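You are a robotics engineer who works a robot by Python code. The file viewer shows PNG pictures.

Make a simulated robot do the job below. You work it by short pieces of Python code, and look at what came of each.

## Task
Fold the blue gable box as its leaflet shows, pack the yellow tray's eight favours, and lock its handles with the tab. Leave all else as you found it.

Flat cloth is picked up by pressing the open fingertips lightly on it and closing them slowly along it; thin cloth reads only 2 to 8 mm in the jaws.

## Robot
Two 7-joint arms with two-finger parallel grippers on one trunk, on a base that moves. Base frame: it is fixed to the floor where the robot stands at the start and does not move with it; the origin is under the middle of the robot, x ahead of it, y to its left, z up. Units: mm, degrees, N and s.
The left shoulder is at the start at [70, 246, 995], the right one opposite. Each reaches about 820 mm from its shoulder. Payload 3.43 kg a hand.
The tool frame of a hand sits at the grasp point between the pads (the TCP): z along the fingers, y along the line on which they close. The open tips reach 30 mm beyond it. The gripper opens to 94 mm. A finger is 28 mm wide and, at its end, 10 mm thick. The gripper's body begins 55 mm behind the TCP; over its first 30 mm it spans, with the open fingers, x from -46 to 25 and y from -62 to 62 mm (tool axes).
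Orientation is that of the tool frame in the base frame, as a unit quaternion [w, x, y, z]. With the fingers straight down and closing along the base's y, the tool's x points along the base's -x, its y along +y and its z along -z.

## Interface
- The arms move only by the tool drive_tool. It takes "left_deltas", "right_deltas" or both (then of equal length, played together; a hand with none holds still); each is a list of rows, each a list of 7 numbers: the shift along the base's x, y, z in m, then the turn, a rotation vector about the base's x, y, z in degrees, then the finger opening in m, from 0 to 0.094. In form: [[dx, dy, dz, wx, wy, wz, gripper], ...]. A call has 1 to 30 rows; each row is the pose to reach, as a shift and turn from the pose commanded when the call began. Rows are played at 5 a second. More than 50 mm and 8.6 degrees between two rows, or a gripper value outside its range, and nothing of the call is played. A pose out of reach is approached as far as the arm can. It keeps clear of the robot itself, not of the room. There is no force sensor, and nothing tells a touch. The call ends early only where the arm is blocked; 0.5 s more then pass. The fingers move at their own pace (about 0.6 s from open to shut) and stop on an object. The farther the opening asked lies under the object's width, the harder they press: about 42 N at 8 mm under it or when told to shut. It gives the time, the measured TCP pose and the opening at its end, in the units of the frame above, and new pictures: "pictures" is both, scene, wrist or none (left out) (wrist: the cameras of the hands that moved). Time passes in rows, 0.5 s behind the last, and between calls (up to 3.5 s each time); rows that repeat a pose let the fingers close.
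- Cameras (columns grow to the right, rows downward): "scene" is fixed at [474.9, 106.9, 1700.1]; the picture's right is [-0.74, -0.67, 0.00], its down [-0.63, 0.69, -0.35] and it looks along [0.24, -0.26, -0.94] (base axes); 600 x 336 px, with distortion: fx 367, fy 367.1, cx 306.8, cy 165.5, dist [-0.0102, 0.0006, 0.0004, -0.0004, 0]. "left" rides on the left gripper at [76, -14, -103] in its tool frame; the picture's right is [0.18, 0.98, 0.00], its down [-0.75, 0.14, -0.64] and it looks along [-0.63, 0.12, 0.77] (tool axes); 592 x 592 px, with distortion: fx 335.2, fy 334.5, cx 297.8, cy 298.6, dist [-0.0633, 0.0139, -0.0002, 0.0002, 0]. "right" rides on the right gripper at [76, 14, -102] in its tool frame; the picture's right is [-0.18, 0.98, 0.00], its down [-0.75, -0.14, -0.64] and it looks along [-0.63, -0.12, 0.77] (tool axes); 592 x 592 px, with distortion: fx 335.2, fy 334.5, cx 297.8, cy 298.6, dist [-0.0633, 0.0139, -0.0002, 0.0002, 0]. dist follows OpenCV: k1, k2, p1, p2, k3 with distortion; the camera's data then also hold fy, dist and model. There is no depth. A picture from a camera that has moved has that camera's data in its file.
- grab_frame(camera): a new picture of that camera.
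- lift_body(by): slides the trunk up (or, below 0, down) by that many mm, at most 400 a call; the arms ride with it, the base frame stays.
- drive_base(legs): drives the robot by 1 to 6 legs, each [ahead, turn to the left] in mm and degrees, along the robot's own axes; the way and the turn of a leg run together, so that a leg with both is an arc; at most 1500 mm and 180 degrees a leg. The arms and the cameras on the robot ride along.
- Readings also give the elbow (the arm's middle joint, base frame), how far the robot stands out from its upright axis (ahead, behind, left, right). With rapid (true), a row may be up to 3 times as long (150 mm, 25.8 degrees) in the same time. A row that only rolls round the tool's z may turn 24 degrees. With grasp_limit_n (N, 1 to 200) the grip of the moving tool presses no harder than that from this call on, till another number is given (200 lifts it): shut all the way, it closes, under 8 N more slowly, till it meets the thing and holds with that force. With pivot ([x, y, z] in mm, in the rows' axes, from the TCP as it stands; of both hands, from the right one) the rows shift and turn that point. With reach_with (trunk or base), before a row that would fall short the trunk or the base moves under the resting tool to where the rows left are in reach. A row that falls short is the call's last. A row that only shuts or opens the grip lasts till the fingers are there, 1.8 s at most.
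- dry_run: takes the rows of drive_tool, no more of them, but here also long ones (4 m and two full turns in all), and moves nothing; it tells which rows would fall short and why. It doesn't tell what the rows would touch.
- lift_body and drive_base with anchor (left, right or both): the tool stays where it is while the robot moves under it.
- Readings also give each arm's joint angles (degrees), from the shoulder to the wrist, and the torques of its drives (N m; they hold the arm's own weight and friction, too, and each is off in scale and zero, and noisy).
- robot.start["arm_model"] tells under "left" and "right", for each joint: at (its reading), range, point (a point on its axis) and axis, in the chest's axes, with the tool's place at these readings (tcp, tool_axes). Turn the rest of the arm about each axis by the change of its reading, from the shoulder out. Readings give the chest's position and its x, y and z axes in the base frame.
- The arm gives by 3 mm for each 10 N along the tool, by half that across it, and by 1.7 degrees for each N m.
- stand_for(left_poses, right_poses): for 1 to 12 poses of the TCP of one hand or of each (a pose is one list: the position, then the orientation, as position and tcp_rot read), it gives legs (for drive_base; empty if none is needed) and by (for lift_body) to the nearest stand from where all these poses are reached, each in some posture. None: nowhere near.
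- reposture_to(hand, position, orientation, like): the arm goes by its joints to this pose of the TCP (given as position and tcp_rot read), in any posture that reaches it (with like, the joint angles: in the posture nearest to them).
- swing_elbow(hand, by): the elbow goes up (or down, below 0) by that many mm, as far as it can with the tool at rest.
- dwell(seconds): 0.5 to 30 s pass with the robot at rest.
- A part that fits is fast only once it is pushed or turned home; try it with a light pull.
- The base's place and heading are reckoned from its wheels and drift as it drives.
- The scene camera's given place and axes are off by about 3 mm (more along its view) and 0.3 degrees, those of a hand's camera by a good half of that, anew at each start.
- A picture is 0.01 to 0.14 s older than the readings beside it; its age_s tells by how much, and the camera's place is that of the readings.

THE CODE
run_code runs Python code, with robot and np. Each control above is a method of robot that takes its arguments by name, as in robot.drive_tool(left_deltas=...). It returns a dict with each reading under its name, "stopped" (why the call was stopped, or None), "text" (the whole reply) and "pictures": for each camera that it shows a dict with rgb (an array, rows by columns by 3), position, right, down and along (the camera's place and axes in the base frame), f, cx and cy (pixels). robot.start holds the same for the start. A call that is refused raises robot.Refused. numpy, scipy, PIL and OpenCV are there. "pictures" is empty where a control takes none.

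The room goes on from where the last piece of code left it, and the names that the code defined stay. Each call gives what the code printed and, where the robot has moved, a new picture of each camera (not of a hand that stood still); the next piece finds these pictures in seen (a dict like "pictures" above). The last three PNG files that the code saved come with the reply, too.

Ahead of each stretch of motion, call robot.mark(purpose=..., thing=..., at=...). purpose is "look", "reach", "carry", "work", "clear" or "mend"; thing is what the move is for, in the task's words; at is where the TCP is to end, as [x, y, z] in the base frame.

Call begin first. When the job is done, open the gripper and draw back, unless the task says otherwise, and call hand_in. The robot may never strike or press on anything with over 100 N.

Request:
begin()

```text
The code runs in /workdir/runs/start0.
time_s: 0.0
left_position: [524.5, 254.9, 1030.5]
left_tcp_rot: [0.001, 0.001, 1.0, 0.0]
left_width: 93.9
left_joint angles: [161.4, 2.8, 1.5, 83.1, 24.8, -93.7, 29.3]
left_joint torques: [13.46, -0.03, 0.7, -6.51, -0.22, -0.04, 0.03]
left_elbow: [189.8, 259.6, 1256.8]
right_position: [338.3, -118.0, 1036.0]
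right_tcp_rot: [0.0, -0.001, 1.0, 0.0]
right_width: 94.1
right_joint angles: [169.6, 32.9, 49.2, 117.4, 1.2, -99.5, 85.7]
right_joint torques: [7.41, -0.48, 4.4, -9.54, 0.04, 0.04, 0.06]
right_elbow: [133.5, -382.5, 1244.3]
trunk travel left (down, up): [-575.0, 265.0]
robot x, y, heading: [1.3, -0.8, -0.0]
stands out: [581.0, 272.0, 317.0, 461.0]
chest position: [0.7, -0.1, 994.8]
chest axes: [[1.0, 0.0, -0.0001], [0.0, 1.0, 0.0], [0.0001, 0.0, 1.0]]
at 0 s; pictures: scene, right, left
```

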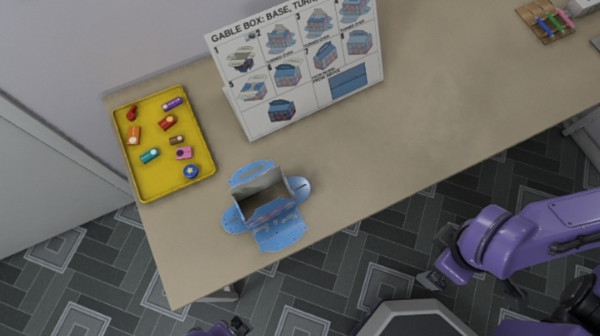

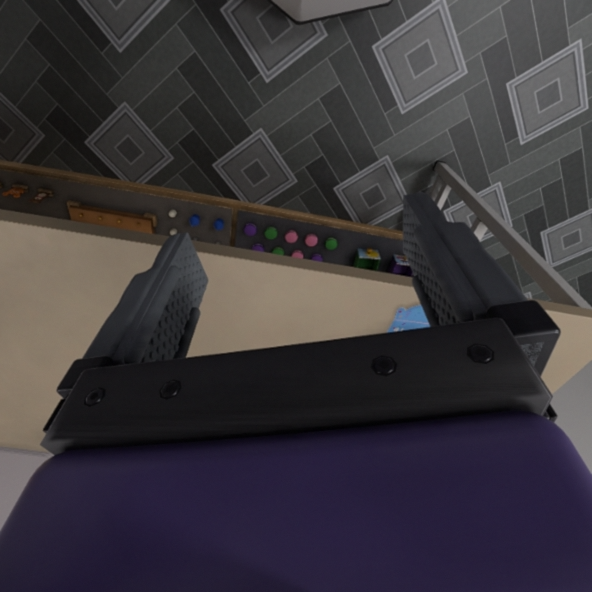

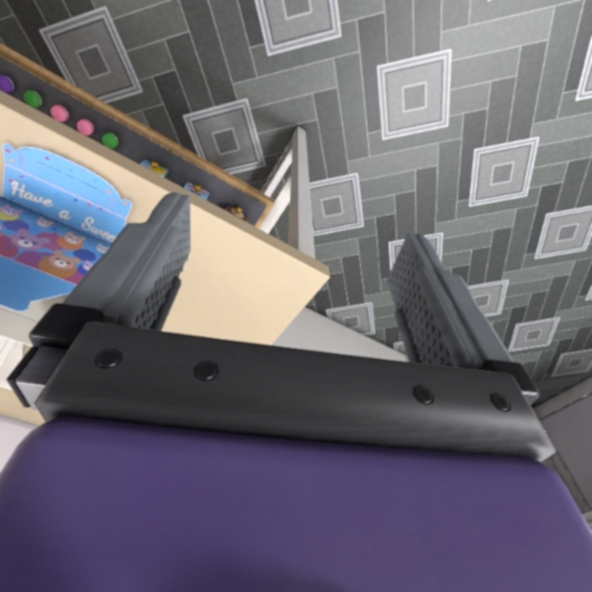

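```python
from PIL import Image
import cv2, json
s=robot.start
print(s.keys())
print({k:v for k,v in s.items() if k not in ('pictures','text')})
for c,p in s['pictures'].items():
    print(c,{k:v for k,v in p.items() if k!='rgb'})
im=s['pictures']['scene']['rgb']
def crop(im,x0,y0,x1,y1,k,name):
    Image.fromarray(im[y0:y1,x0:x1]).resize((int((x1-x0)*k),int((y1-y0)*k)),Image.LANCZOS).save(name)
crop(im,195,0,395,150,6,'a.png')
crop(im,200,140,330,270,8,'b.png')
crop(im,100,70,230,210,8,'c.png')
```

```text
dict_keys(['stopped', 'text', 'time_s', 'left_position', 'left_tcp_rot', 'left_width', 'left_joint angles', 'left_joint torques', 'left_elbow', 'right_position', 'right_tcp_rot', 'right_width', 'right_joint angles', 'right_joint torques', 'right_elbow', 'trunk travel left (down, up)', 'robot x, y, heading', 'stands out', 'chest position', 'chest axes', 'pictures', 'arm_model'])
{'stopped': None, 'time_s': 0.0, 'left_position': [524.5, 254.9, 1030.5], 'left_tcp_rot': [0.001, 0.001, 1.0, 0.0], 'left_width': 93.9, 'left_joint angles': [161.4, 2.8, 1.5, 83.1, 24.8, -93.7, 29.3], 'left_joint torques': [13.46, -0.03, 0.7, -6.51, -0.22, -0.04, 0.03], 'left_elbow': [189.8, 259.6, 1256.8], 'right_position': [338.3, -118.0, 1036.0], 'right_tcp_rot': [0.0, -0.001, 1.0, 0.0], 'right_width': 94.1, 'right_joint angles': [169.6, 32.9, 49.2, 117.4, 1.2, -99.5, 85.7], 'right_joint torques': [7.41, -0.48, 4.4, -9.54, 0.04, 0.04, 0.06], 'right_elbow': [133.5, -382.5, 1244.3], 'trunk travel left (down, up)': [-575.0, 265.0], 'robot x, y, heading': [1.3, -0.8, -0.0], 'stands out': [581.0, 272.0, 317.0, 461.0], 'chest position': [0.7, -0.1, 994.8], 'chest axes': [[1.0, 0.0, -0.0001], [0.0, 1.0, 0.0], [0.0001, 0.0, 1.0]], 'arm_model': {'left': {'at': [161.41, 2.83, 1.52, 83.09, 24.81, -93.66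, 29.28], 'range': [[-66.0, 170.0], [-23.0, 147.0], [-147.0, 147.0], [2.0, 144.0], [-164.0, 164.0], [-164.0, 164.0], [-172.0, 172.0]], 'point': [[69.9, 177.1, 0.1], [69.9, 246.3, 0.1], [97.5, 250.6, 82.3], [190.1, 259.8, 264.8], [301.0, 259.2, 272.3], [523.7, 254.5, 226.5], [523.8, 254.6, 171.5]], 'axis': [[0.0, -1.0, 0.0], [-0.9479, 0.0, 0.3186], [-0.3182, -0.0494, -0.9467], [0.0094, 0.9984, -0.0552], [-0.9794, 0.0203, 0.2011], [-0.4239, -0.7556, 0.4994], [-0.0012, -0.0004, 1.0]], 'slides': [False, False, False, False, False, False, False], 'tcp': [523.9, 254.6, 36.5], 'tool_axes': [[-1.0, -0.0002, -0.0012], [-0.0002, 1.0, 0.0004], [0.0012, 0.0004, -1.0]]}, 'right': {'at': [169.6, 32.92, 49.2, 117.44, 1.23, -99.5, 85.69], 'range': [[-66.0, 170.0], [-23.0, 147.0], [-147.0, 147.0], [2.0, 144.0], [-164.0, 164.0], [-164.0, 164.0], [-172.0, 172.0]], 'point': [[69.9, -177.1, 0.1], [69.9, -246.3, 0.1], [83.0, -293.5, 71.8], [135.0, -384.8, 247.6], [209.4, -303.2, 259.8], [338.3, -118.0, 231.2], [338.3, -118.0, 176.2]], 'axis': [[0.0, -1.0, 0.0], [0.9836, 0.0, -0.1804], [0.1514, -0.5435, 0.8257], [-0.6805, 0.5485, 0.4859], [0.5665, 0.8144, -0.126], [0.8638, -0.064, -0.4997], [0.0006, 0.0001, -1.0]], 'slides': [False, False, False, False, False, False, False], 'tcp': [338.4, -118.0, 41.2], 'tool_axes': [[-1.0, -0.0011, -0.0006], [-0.0011, 1.0, 0.0001], [0.0006, 0.0001, -1.0]]}}}
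scene {'position': array([ 474.9,  106.9, 1700.1]), 'right': array([-0.7384, -0.6744,  0.    ]), 'down': array([-0.6319,  0.6919, -0.3491]), 'along': array([ 0.2354, -0.2578, -0.9371]), 'f': 367.0, 'cx': 306.8, 'cy': 165.5, 'fy': 367.1, 'dist': array([-0.0102,  0.0006,  0.0004, -0.0004,  0.    ]), 'model': 'radial', 'age_s': 0.095}
right {'position': array([ 263.1, -104.4, 1137.2]), 'right': array([ 0.1836,  0.983 , -0.0013]), 'down': array([ 0.7533, -0.1399,  0.6425]), 'along': array([ 0.6314, -0.1189, -0.7662]), 'f': 335.2, 'cx': 297.8, 'cy': 298.6, 'fy': 334.5, 'dist': array([-0.0633,  0.0139, -0.0002,  0.0002,  0.    ]), 'model': 'radial', 'age_s': 0.048}
left {'position': array([ 448.2,  240.7, 1133.6]), 'right': array([-1.832e-01,  9.831e-01,  9.000e-04]), 'down': array([0.752 , 0.1396, 0.6442]), 'along': array([ 0.6331,  0.1187, -0.7648]), 'f': 335.2, 'cx': 297.8, 'cy': 298.6, 'fy': 334.5, 'dist': array([-0.0633,  0.0139, -0.0002,  0.0002,  0.    ]), 'model': 'radial', 'age_s': 0.046}
at 0 s; pictures: a.png, b.png, c.png
```

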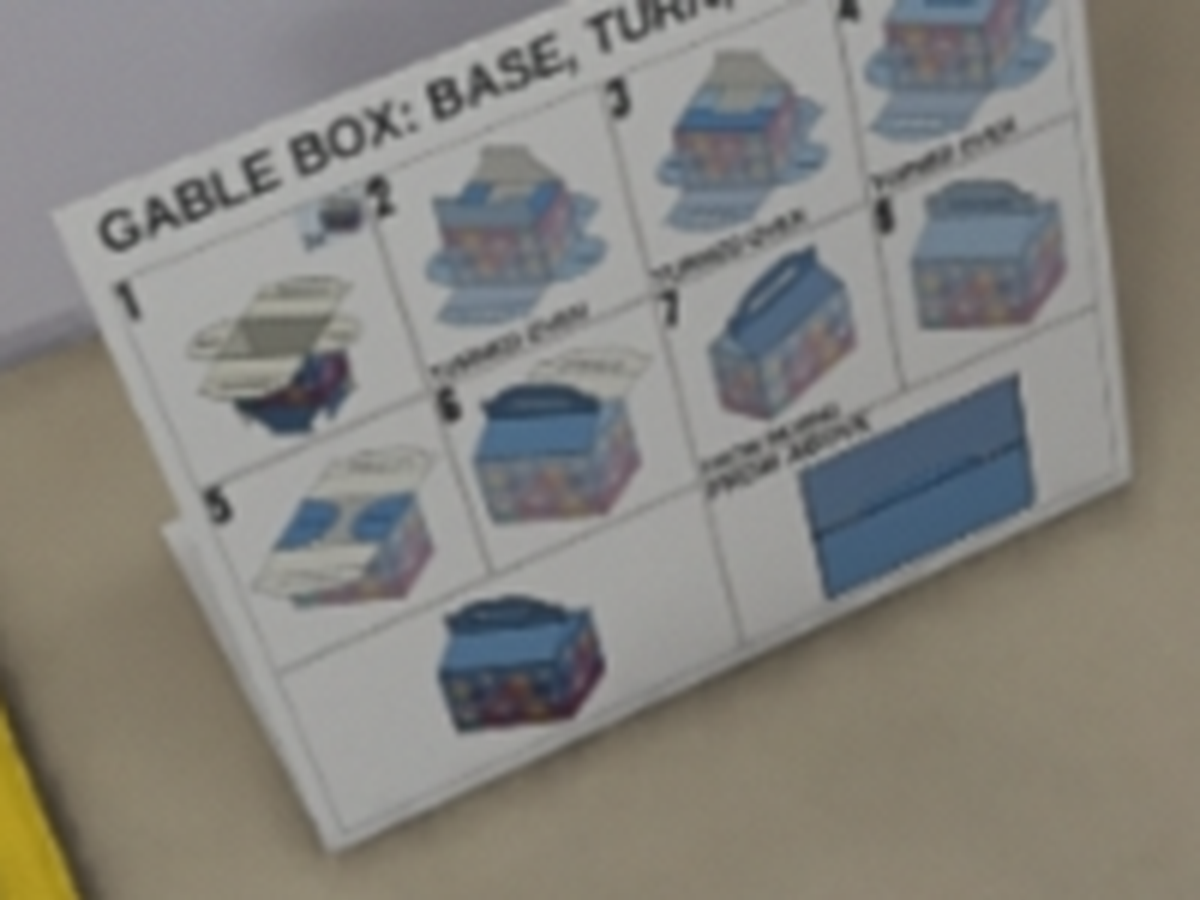

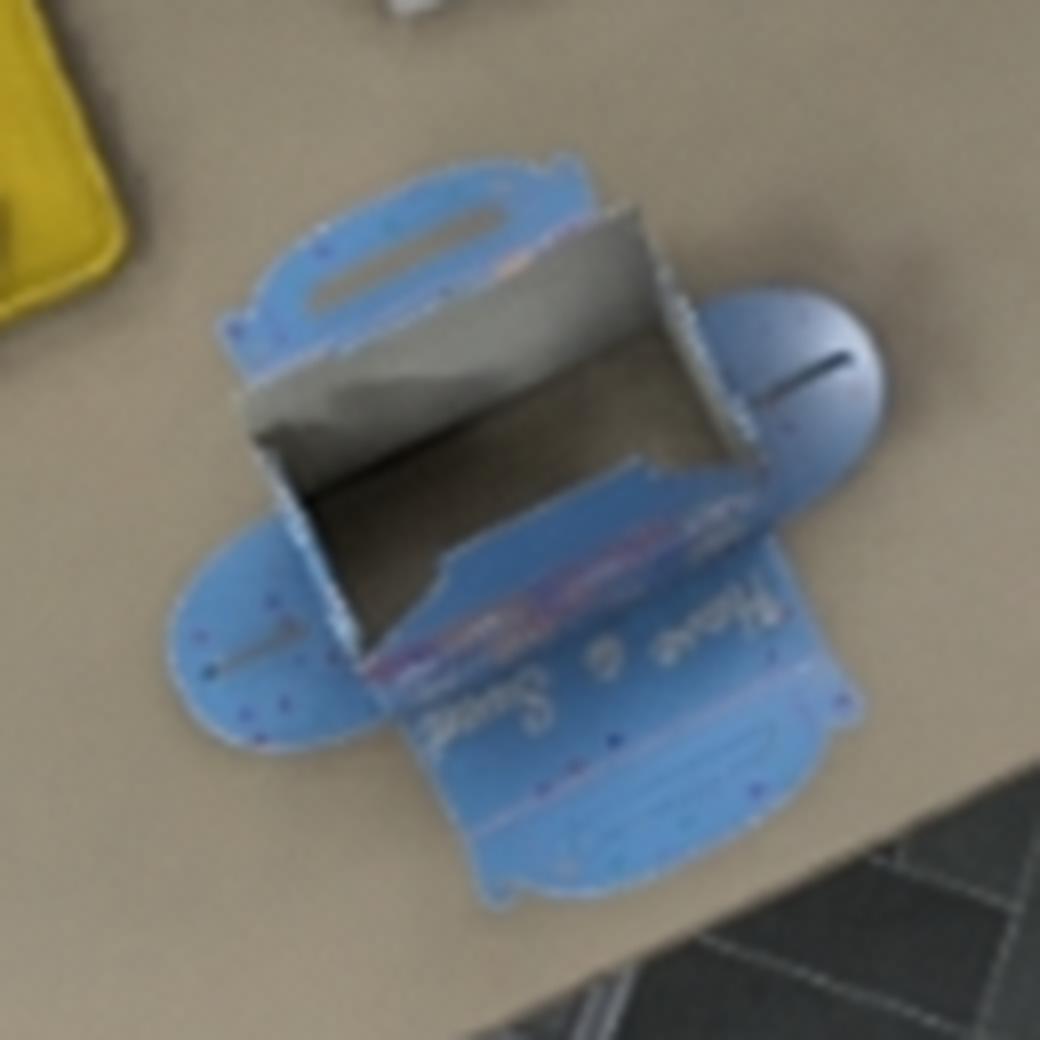

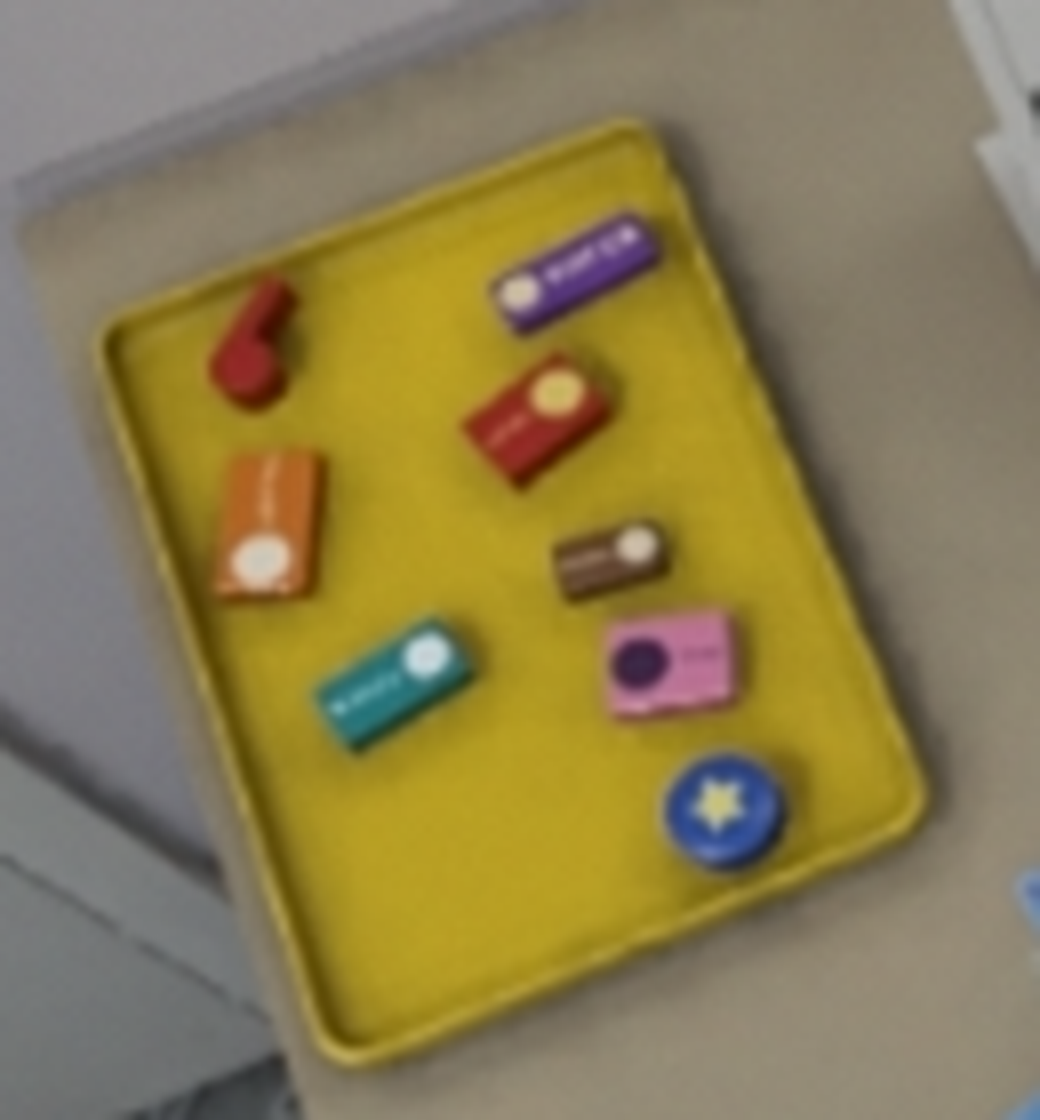

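```python
import numpy as np
from scipy.spatial.transform import Rotation as Rot
def K(p): return np.array([[p['f'],0,p['cx']],[0,p.get('fy',p['f']),p['cy']],[0,0,1.]])
def RM(p): return np.array([p['right'],p['down'],p['along']],float)
def ray(p,uv):
    n=cv2.undistortPointsIter(np.array([[uv]],float),K(p),np.array(p['dist'],float),None,None,(3,50,1e-9))[0,0]
    d=RM(p).T@np.array([n[0],n[1],1.]); return np.array(p['position'],float),d/np.linalg.norm(d)
def proj(p,X):
    X=np.atleast_2d(np.array(X,float)); Xc=(X-p['position'])@RM(p).T
    uv,_=cv2.projectPoints(Xc,np.zeros(3),np.zeros(3),K(p),np.array(p['dist'],float)); return uv[:,0]
def onz(p,uv,z):
    o,d=ray(p,uv); return o+d*(z-o[2])/d[2]
def tri(*obs):
    A=np.zeros((3,3));b=np.zeros(3);rs=[]
    for p,uv in obs:
        o,d=ray(p,uv);M=np.eye(3)-np.outer(d,d);A+=M;b+=M@o;rs.append((M,o))
    X=np.linalg.solve(A,b); return X,[round(float(np.linalg.norm(M@(X-o))),1) for M,o in rs]
np.set_printoptions(precision=1,suppress=True)
S0=s['pictures']['scene'];L0=s['pictures']['left'];R0=s['pictures']['right']
def avg(cam,n=8):
    fs=[robot.grab_frame(camera=cam)['pictures'][cam] for i in range(n)]
    p=dict(fs[-1]); p['rgb']=np.clip(np.mean([f['rgb'].astype(float) for f in fs],0),0,255).round().astype(np.uint8); return p
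r=robot.grab_frame(camera='scene'); print(r['text'])
print(tri((S0,(172,310)),(L0,(329,269))))
crop(L0['rgb'],0,120,200,340,5,'a.png')
crop(R0['rgb'],370,280,470,350,10,'b.png')
crop(S0['rgb'],0,0,600,336,2.5,'c.png')
```

```text
taken
(array([701.3, 334.9, 755.9]), [3.2, 3.2])
at 0 s; pictures: a.png, b.png, c.png
```

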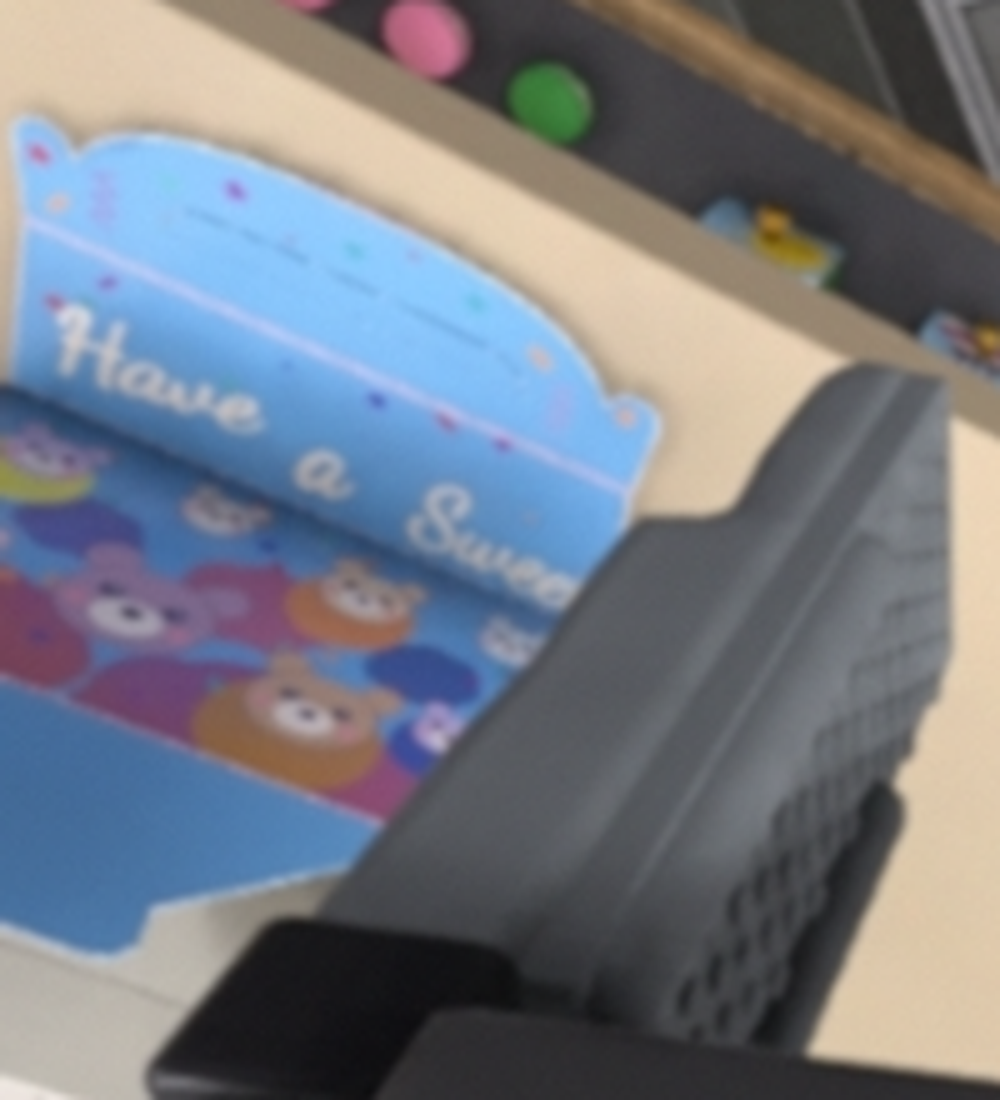

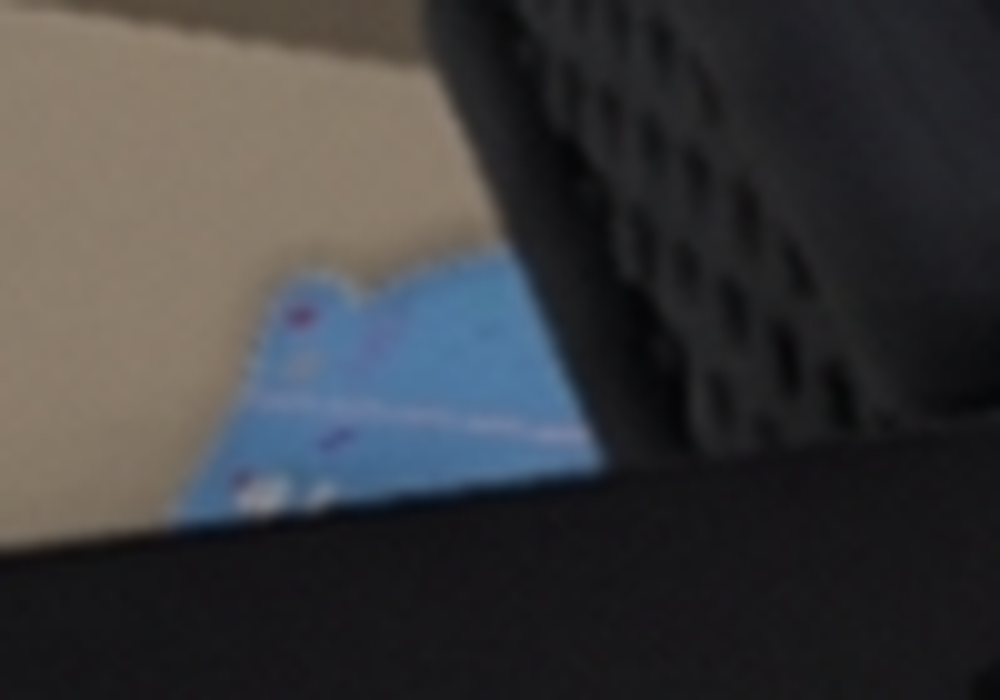

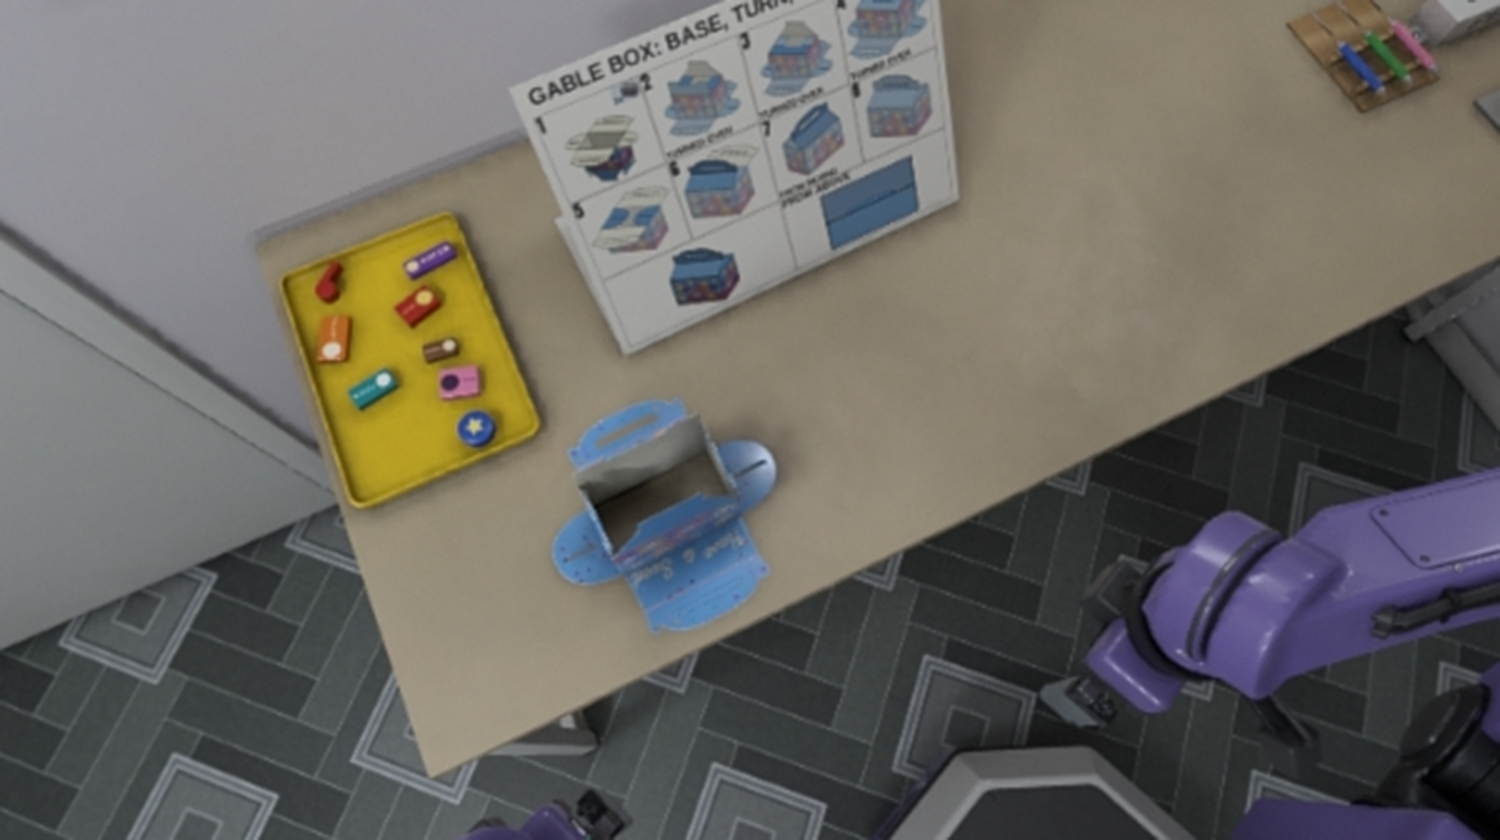

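```python
Sa=avg('scene',12)
# handle ears
print('ear R', tri((S0,(200+845/8-.5,140+700/8-.5)),(L0,(38/5-.5,120+153/5-.5)),(R0,(370+30-.5,280+31.6-.5))))
print('ear R', tri((L0,(38/5-.5,120+153/5-.5)),(R0,(370+30-.5,280+31.6-.5))))
print('dot', tri((S0,(200+613/8-.5,140+741/8-.5)),(L0,(377/5-.5,120+400/5-.5))))
print('dot', tri((S0,(200+757/8-.5,140+790/8-.5)),(L0,(235/5-.5,120+190/5-.5))))
print('tongue', tri((S0,(200+443/8-.5,140+575/8-.5)),(L0,(152/5-.5,120+910/5-.5))))
for n,uv in dict(tc=(172,310),tb=(101,96),te=(599,98),trayFL=(141,203),trayFR=(217,173),trayBR=(182,84),trayBL=(111,110),lfL=(250,141),lfR=(383,80)).items():
    print(n,onz(Sa,uv,756))
crop(Sa['rgb'],195,0,395,150,6,'a.png')
crop(Sa['rgb'],200,140,330,270,8,'b.png')
```

```text
ear R (array([592.1, -22.6, 797.3]), [4.9, 3.9, 1.5])
ear R (array([588.9, -24.4, 799.2]), [0.0, 0.0])
dot (array([634.8,  36.2, 801.5]), [4.6, 4.6])
dot (array([592. ,  18.4, 803.8]), [4.1, 4.1])
tongue (array([680.1,  43. , 915.2]), [4.7, 4.7])
tc [701.5 338.2 756. ]
tb [1310.6   96.   756. ]
te [ 215.3 -896.7  756. ]
trayFL [964.9 221.5 756. ]
trayFR [878.1  28.3 756. ]
trayBR [1164.1  -93.1  756. ]
trayBL [1250.4  104.7  756. ]
lfL [879.8 -99.3 756. ]
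lfR [ 727.8 -510.3  756. ]
at 0 s; pictures: a.png, b.png
```

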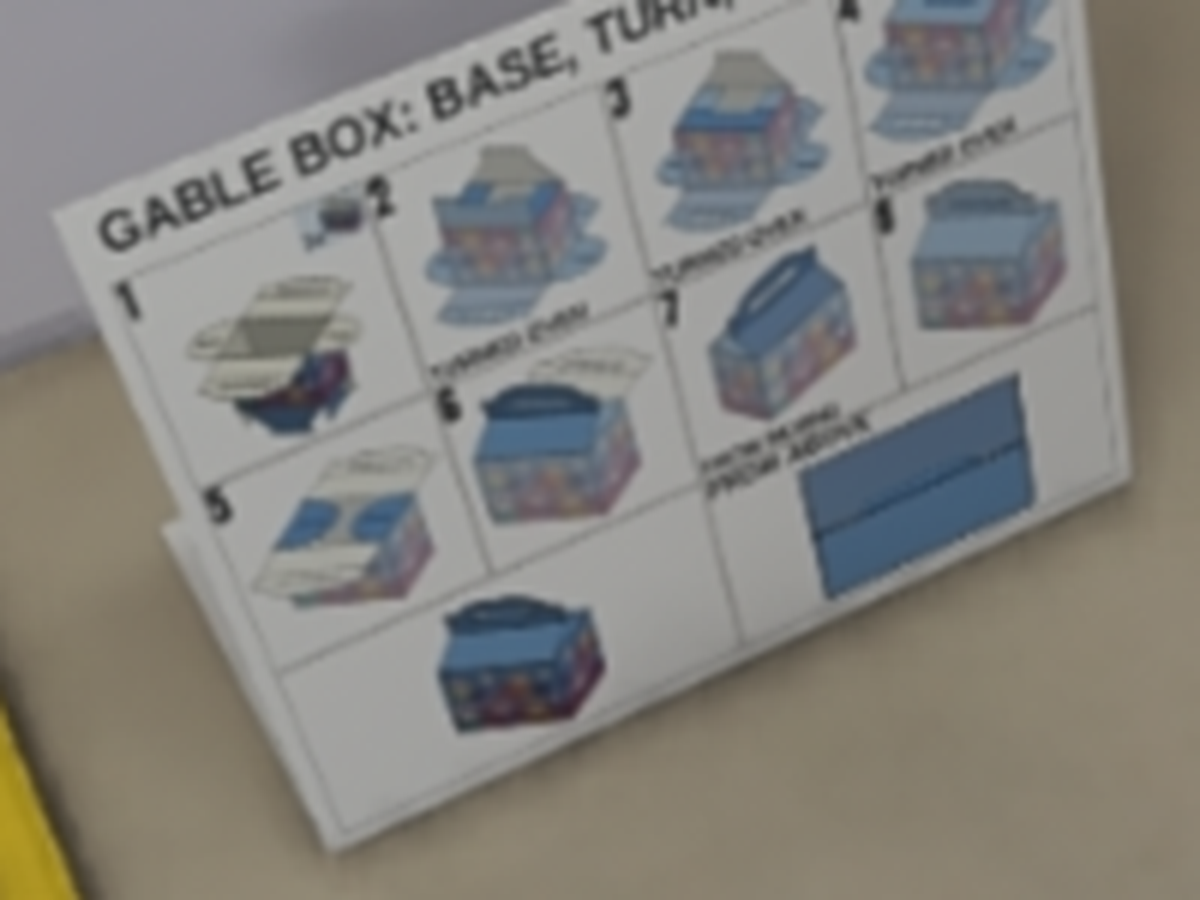

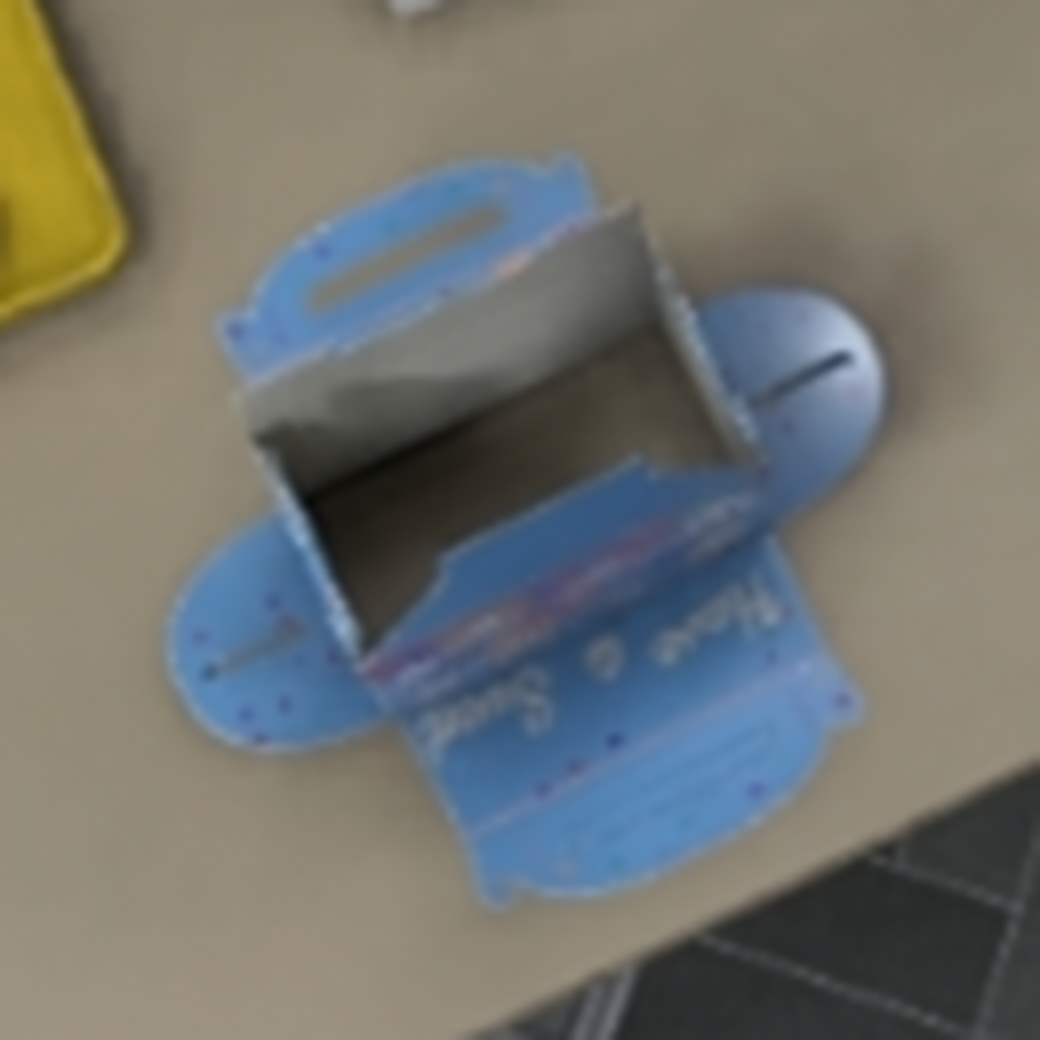

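```python
crop(L0['rgb'],200,100,380,340,4,'a.png')
crop(R0['rgb'],200,0,592,340,3,'b.png')
crop(Sa['rgb'],140,240,500,336,4,'c.png')
# table top edge in L0 and R0 -> plane intersection
def plane_from(p,uv1,uv2):
    o,d1=ray(p,uv1);_,d2=ray(p,uv2);n=np.cross(d1,d2);n/=np.linalg.norm(n);return n,n@o
for z in (756,780,790,800):
    print(z,onz(L0,(329,276),z),onz(Sa,(171.5,310),z))
```

```text
756 [712.2 334.5 756. ] [702.3 339.  756. ]
780 [695.5 328.6 780. ] [696.6 333.1 780. ]
790 [688.5 326.1 790. ] [694.2 330.6 790. ]
800 [681.5 323.6 800. ] [691.7 328.2 800. ]
at 0 s; pictures: a.png, b.png, c.png
```

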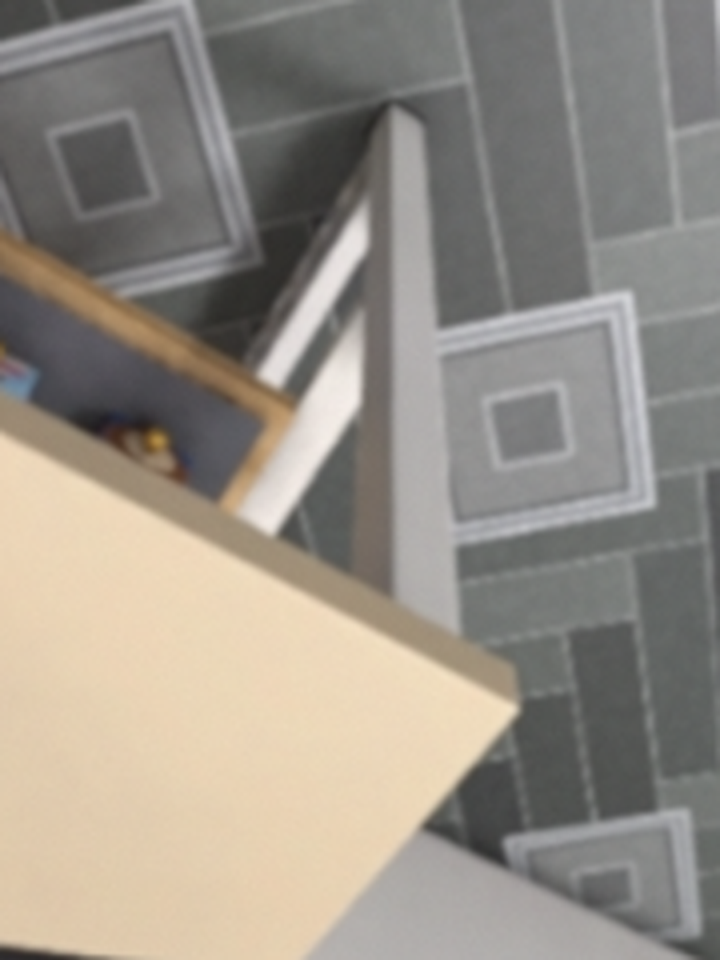

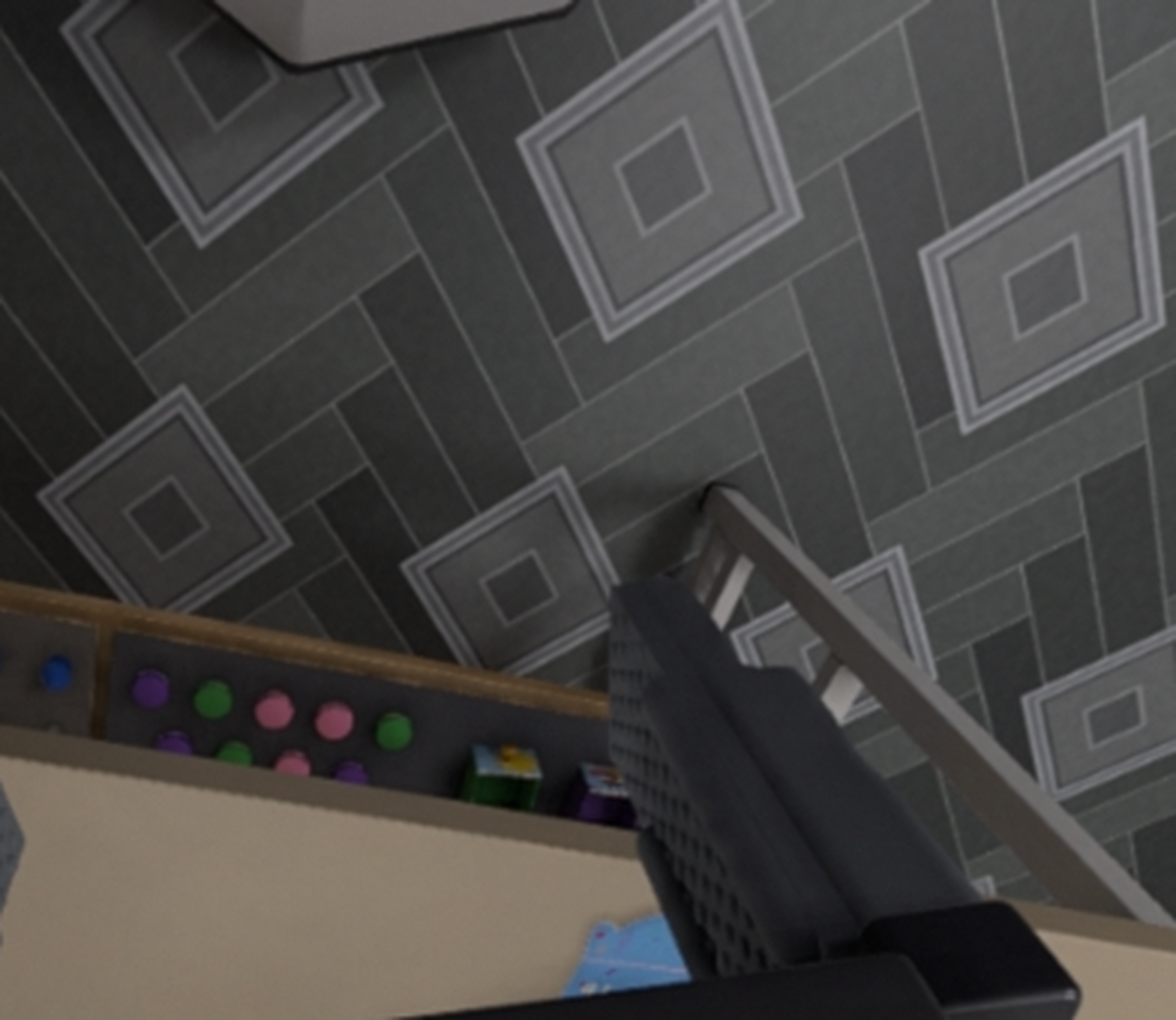

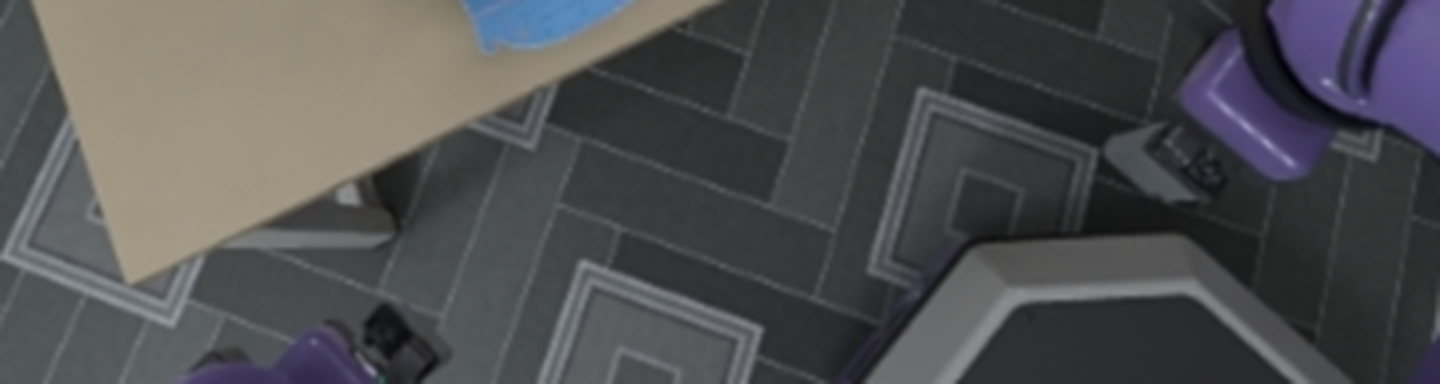

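```python
print('leg foot',onz(L0,(200+392/4,100+103/4),0),onz(R0,(200+720/3,485/3),0),onz(Sa,(140+395/4,240+235/4),0))
print('green',tri((L0,(110,140)),(R0,(331,244))))
print('pink',tri((L0,(85,127)),(R0,(311,240))))
print('base front',onz(R0,(299,23),30),onz(R0,(391,3),30))
# table edge by edge fitting
def edgepts(p,pts,hw=4,axis=0):
    g=p['rgb'].astype(float).sum(2);out=[]
    (x0,y0),(x1,y1)=pts
    for x in range(int(x0),int(x1),2):
        y=int(round(y0+(y1-y0)*(x-x0)/(x1-x0)));c=g[y-hw:y+hw+1,x];d=np.abs(np.diff(c));i=d.argmax()
        lo,hi=max(i-1,0),min(i+2,len(d));yy=(d[lo:hi]*np.arange(lo,hi)).sum()/d[lo:hi].sum()
        out.append((x,y-hw+yy+.5))
    return out
eL=edgepts(L0,((200,207),(325,274)),3);eR=edgepts(R0,((215,254),(405,285)),3);eS=edgepts(Sa,((180,306),(590,101)),4)
def fitplane(p,e):
    D=np.array([ray(p,u)[1] for u in e]);n=np.linalg.svd(D)[2][-1];return n,n@p['position']
for z in (770,780,790,800):
    for nm,p,e in (('L',L0,eL),('R',R0,eR),('S',Sa,eS)):
        P=np.array([onz(p,u,z) for u in e]);c=np.polyfit(P[:,1],P[:,0],1)
        print(z,nm,round(np.degrees(np.arctan(c[0])),2),round(np.polyval(c,100),1),end=' | ')
    print()
for z in (400,450,500):
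    print(z,onz(L0,(200+295/4,100+405/4),z),onz(L0,(200,100+235/4),z),onz(R0,(200,583/3),z),onz(R0,(400,690/3),z))
```

```text
leg foot [692.8 287.9   0. ] [698.1 296.9   0. ] [703.1 296.7   0. ]
green (array([ 694.4, -102.5,  420.6]), [1.5, 1.5])
pink (array([ 676.2, -149.5,  419. ]), [0.6, 0.6])
base front [ 251.8 -100.6   30. ] [252.2 137.3  30. ]
770 L 21.83 610.0 | 770 R 21.8 613.3 | 770 S 21.48 601.0 | 
780 L 21.83 604.0 | 780 R 21.8 606.0 | 780 S 21.48 599.6 | 
790 L 21.83 598.0 | 790 R 21.8 598.7 | 790 S 21.48 598.2 | 
800 L 21.83 592.0 | 800 R 21.8 591.4 | 800 S 21.48 596.8 | 
400 [776.2 246.  400. ] [708.1  76.8 400. ] [ 521.7 -382.2  400. ] [699.2  69.5 400. ]
450 [753.8 245.6 450. ] [690.4  87.9 450. ] [ 504.2 -363.4  450. ] [669.6  57.7 450. ]
500 [731.5 245.3 500. ] [672.7  99.1 500. ] [ 486.7 -344.5  500. ] [640.1  45.9 500. ]
at 0 s; pictures: none, as the robot has not moved
```

```python
from scipy.optimize import least_squares
from scipy.spatial.transform import Slerp
TH=np.radians(-21.7)
RT=Rot.from_rotvec([0,0,TH])
def T2B(p): return RT.apply(np.array(p,float))
def B2T(p): return RT.inv().apply(np.array(p,float))
ZT=792
for n,uv in dict(tc=(171.5,310),tb=(101,96),trayFL=(141,203),trayFR=(217,173),trayBR=(182,84),trayBL=(111,110),lfL=(250.3,141.5),lfR=(383,80)).items():
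    print(n,B2T(onz(Sa,uv,ZT)))
o,d=ray(Sa,(203.5,34.7));o=B2T(o);d=B2T(d);vL=B2T(onz(Sa,(250.3,141.5),ZT))[1]
for dv in (0,5,10): print('leaflet TL',o+d*(vL+dv-o[1])/d[1])
f=lambda x,y:(200+x/8-.5,140+y/8-.5)
for n,uv,z in (('FL bot',f(392,712),ZT),('FR bot',f(775,525),ZT),('BL bot',f(303,500),ZT),('BR bot',f(660,320),ZT),('FL top',f(362,665),875),('FR top',f(765,470),875),('BL top',f(255,440),875),('earL',f(497,905),796),('earR',f(860,715),796),('endL',f(170,680),800),('endR',f(885,345),800),('backL',f(222,318),796),('backR',f(575,152),796)):
    print(n,B2T(onz(Sa,uv,z)))
for n,uv in dict(whistle=(132,113),orange=(134,135),teal=(149,155),purple=(172,104),red=(167,122),brown=(176,140),pink=(184,153),blue=(190.5,171)).items():
    print(n,B2T(onz(Sa,uv,810)))
AM=s['arm_model']
def fk(h,q,full=False):
    m=AM[h];R=np.eye(3);t=np.zeros(3);pts=[]
    for i in range(7):
        a=np.array(m['axis'][i]);a=a/np.linalg.norm(a);p=np.array(m['point'][i]);pts.append(R@p+t)
        Ri=Rot.from_rotvec(a*np.radians(q[i]-m['at'][i])).as_matrix()
        t=R@(p-Ri@p)+t;R=R@Ri
    P=R@np.array(m['tcp'])+t;Rt=R@np.array(m['tool_axes']).T
    return (P,Rt,np.array(pts)) if full else (P,Rt)
print(fk('left',[0,0,0,2,0,0,0],True))
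```

```text
tc [522.4 563.2 792. ]
tb [1152.5  562.5  792. ]
trayFL [798.9 551.6 792. ]
trayFR [790.  348.1 792. ]
trayBR [1088.8  341.3  792. ]
trayBL [1095.6  548.8  792. ]
lfL [835.2 234.5 792. ]
lfR [ 847.3 -186.8  792. ]
leaflet TL [1066.1  234.5  968.9]
leaflet TL [ 984.   239.5 1059.3]
leaflet TL [ 901.9  244.5 1149.6]
FL bot [619.2 330.2 792. ]
FR bot [621.1 197.8 792. ]
BL bot [694.1 329.5 792. ]
BR bot [699.3 202.2 792. ]
FL top [615.3 327.6 875. ]
FR top [617.1 200.5 875. ]
BL top [690.1 330.3 875. ]
earL [550.4 324.  796. ]
earR [554.2 200.3 796. ]
endL [656.3 387.6 800. ]
endR [657.3 141.3 800. ]
backL [760.6 330.  796. ]
backR [763.4 203.5 796. ]
whistle [1047.3  493.8  810. ]
orange [980.4 508.  810. ]
teal [907.  489.1 810. ]
purple [1026.   386.1  810. ]
red [978.8 416.1 810. ]
brown [917.1 411.4 810. ]
pink [872.2 404.6 810. ]
blue [817.3 406.1 810. ]
(array([  51.6,  246.3, -814.7]), array([[-1.,  0., -0.],
       [ 0.,  1., -0.],
       [ 0., -0., -1.]]), array([[  69.9,  177.1,    0.1],
       [  69.9,  246.3,    0.1],
       [  69.9,  246.3,  -86.7],
       [  40.3,  246.3, -289.4],
       [  66.3,  246.3, -397.5],
       [  58.3,  246.3, -624.8],
       [  56.4,  246.4, -679.7]]))
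at 0 s; pictures: none, as the robot has not moved
```

```python
def legs_end(legs,x=0,y=0,th=0):
    for d,a in legs:
        a=np.radians(a)
        if abs(a)<1e-6: x+=d*np.cos(th);y+=d*np.sin(th)
        else:
            r=d/a;x+=r*(np.sin(th+a)-np.sin(th));y+=-r*(np.cos(th+a)-np.cos(th))
        th+=a
    return np.array([x,y,np.degrees(th)])
tg=T2B([230,255,0]);print(tg)
a=np.degrees(np.arctan2(tg[1],tg[0]));d=np.hypot(*tg[:2])
sol=least_squares(lambda z:legs_end([[z[0],z[1]],[z[0],-21.7-z[1]]])[:2]-tg[:2],[180,50]).x
print(sol,a,d)
legs=[[float(sol[0]),float(sol[1])],[float(sol[0]),float(-21.7-sol[1])]]
# check the swept path of the left hand / base against table leg
for t in np.linspace(0,2,11):
    L=[[legs[0][0]*min(t,1),legs[0][1]*min(t,1)]]+([[legs[1][0]*(t-1),legs[1][1]*(t-1)]] if t>1 else [])
    e=legs_end(L);R=Rot.from_rotvec([0,0,np.radians(e[2])])
    print(round(t,1),B2T([e[0],e[1],0])[:2],round(e[2]),B2T(R.apply([581,255,0])+[e[0],e[1],0])[:2],B2T(R.apply([380,-118,0])+[e[0],e[1],0])[:2],B2T(R.apply([135,-461,0])+[e[0],e[1],0])[:2])
```

```text
[308.  151.9   0. ]
[185.3  63.1] 26.250779109006352 343.4020966738555
0.0 [0. 0.] 0 [445.5 451.8] [396.7  30.9] [ 295.9 -378.4]
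0.2 [32.7 17.4] 13 [368.7 555.6] [413.  134.2] [ 404.1 -287.2]
0.4 [60.7 41.5] 25 [271.  640.1] [406.4 238.6] [ 489.8 -174.6]
0.6 [82.9 71.1] 38 [157.2 701.2] [377. 339.] [548.7 -45.9]
0.8 [ 98.  104.9] 50 [ 32.8 736. ] [326.5 430.6] [578.2  92.5]
1.0 [105.3 141.1] 63 [-96.2 742.8] [257.1 508.9] [576.6 234. ]
1.2 [114.1 177. ] 46 [ 96.8 811.3] [366.6 484.5] [591.9 128.3]
1.4 [132.9 208.8] 29 [301.5 820.5] [464.1 429.2] [575.7  22.8]
1.6 [160.1 233.7] 12 [499.9 769.6] [541.3 347.9] [529.5 -73.5]
1.8 [193.5 249.6] -5 [674.8 663. ] [591.4 247.6] [ 457.1 -152. ]
2.0 [230. 255.] -22 [811. 510.] [610. 137.] [ 365. -206.]
at 0 s; pictures: none, as the robot has not moved
```

```python
sol=least_squares(lambda z:legs_end([[50,z[1]],[z[0],0],[60,-21.7-z[1]]])[:2]-tg[:2],[230,30]).x
legs=[[50.,float(sol[1])],[float(sol[0]),0.],[60.,float(-21.7-sol[1])]];print(legs)
robot.mark(purpose='reach',thing='blue gable box',at=[float(x) for x in T2B([570,137,1036])])
r=robot.drive_base(legs=legs);print(r['text'])
LAST=r
print(B2T(r['left_position']),B2T(r['right_position']))
```

```text
[[50.0, 33.03459528610908], [242.44090810327785, 0.0], [60.0, -54.734595286109084]]
time_s: 6.0
left_position: [891.2, 196.3, 1031.3]
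left_tcp_rot: [0.002, 0.188, 0.982, -0.001]
left_width: 93.9
left_joint angles: [161.5, 2.8, 1.5, 83.1, 24.8, -93.7, 29.3]
left_joint torques: [14.11, -0.14, 0.99, -6.09, -0.17, -0.02, 0.03]
left_elbow: [584.8, 324.9, 1259.8]
right_position: [580.8, -81.3, 1035.5]
right_tcp_rot: [-0.001, 0.189, 0.982, 0.0]
right_width: 94.1
right_joint angles: [169.7, 32.9, 49.1, 117.5, 1.3, -99.4, 85.6]
right_joint torques: [7.9, 0.16, 4.06, -9.21, 0.01, 0.03, 0.06]
right_elbow: [294.3, -252.5, 1243.5]
trunk travel left (down, up): [-575.0, 265.0]
robot x, y, heading: [313.0, 157.2, -21.8]
stands out: [580.0, 272.0, 317.0, 460.0]
chest position: [309.6, 154.3, 994.6]
chest axes: [[0.9286, -0.371, 0.0001], [0.371, 0.9286, -0.0004], [0.0, 0.0004, 1.0]]
[ 755.5  511.9 1031.3] [ 569.7  139.2 1035.5]
at 6 s; pictures: scene, right, left
```

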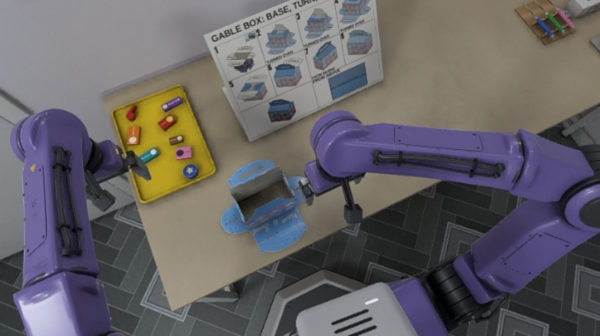

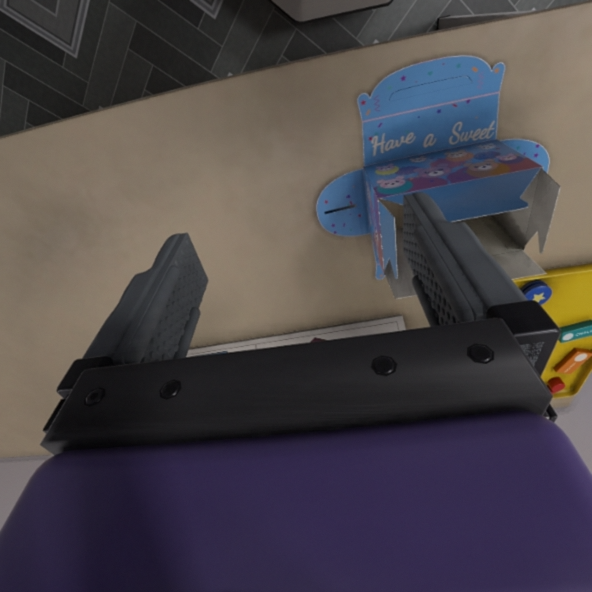

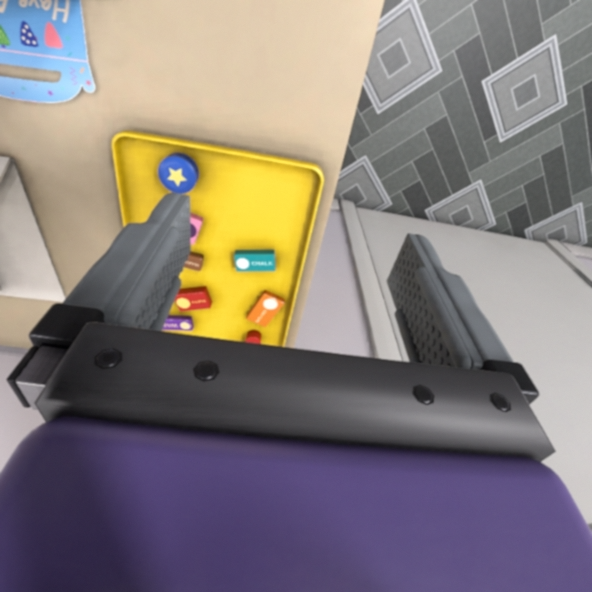

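```python
R1=avg('right',6);L1=avg('left',4);S1=avg('scene',4)
def crop(im,x0,y0,x1,y1,k,name,rot=False):
    I=Image.fromarray(im[y0:y1,x0:x1]).resize((int((x1-x0)*k),int((y1-y0)*k)),Image.BICUBIC)
    if rot: I=I.rotate(180)
    I.save(name)
crop(R1['rgb'],300,40,592,320,4,'a.png')
crop(L1['rgb'],0,0,340,350,3,'b.png')
print(tri((S1,(190.2,170)),(L1,(177,176))),tri((R1,(538.5,297)),(L1,(177,176))))
```

```text
(array([906.9,  75.2, 815.8]), [2.4, 2.4]) (array([903.3,  78.7, 819.5]), [0.5, 0.5])
at 6 s; pictures: a.png, b.png
```

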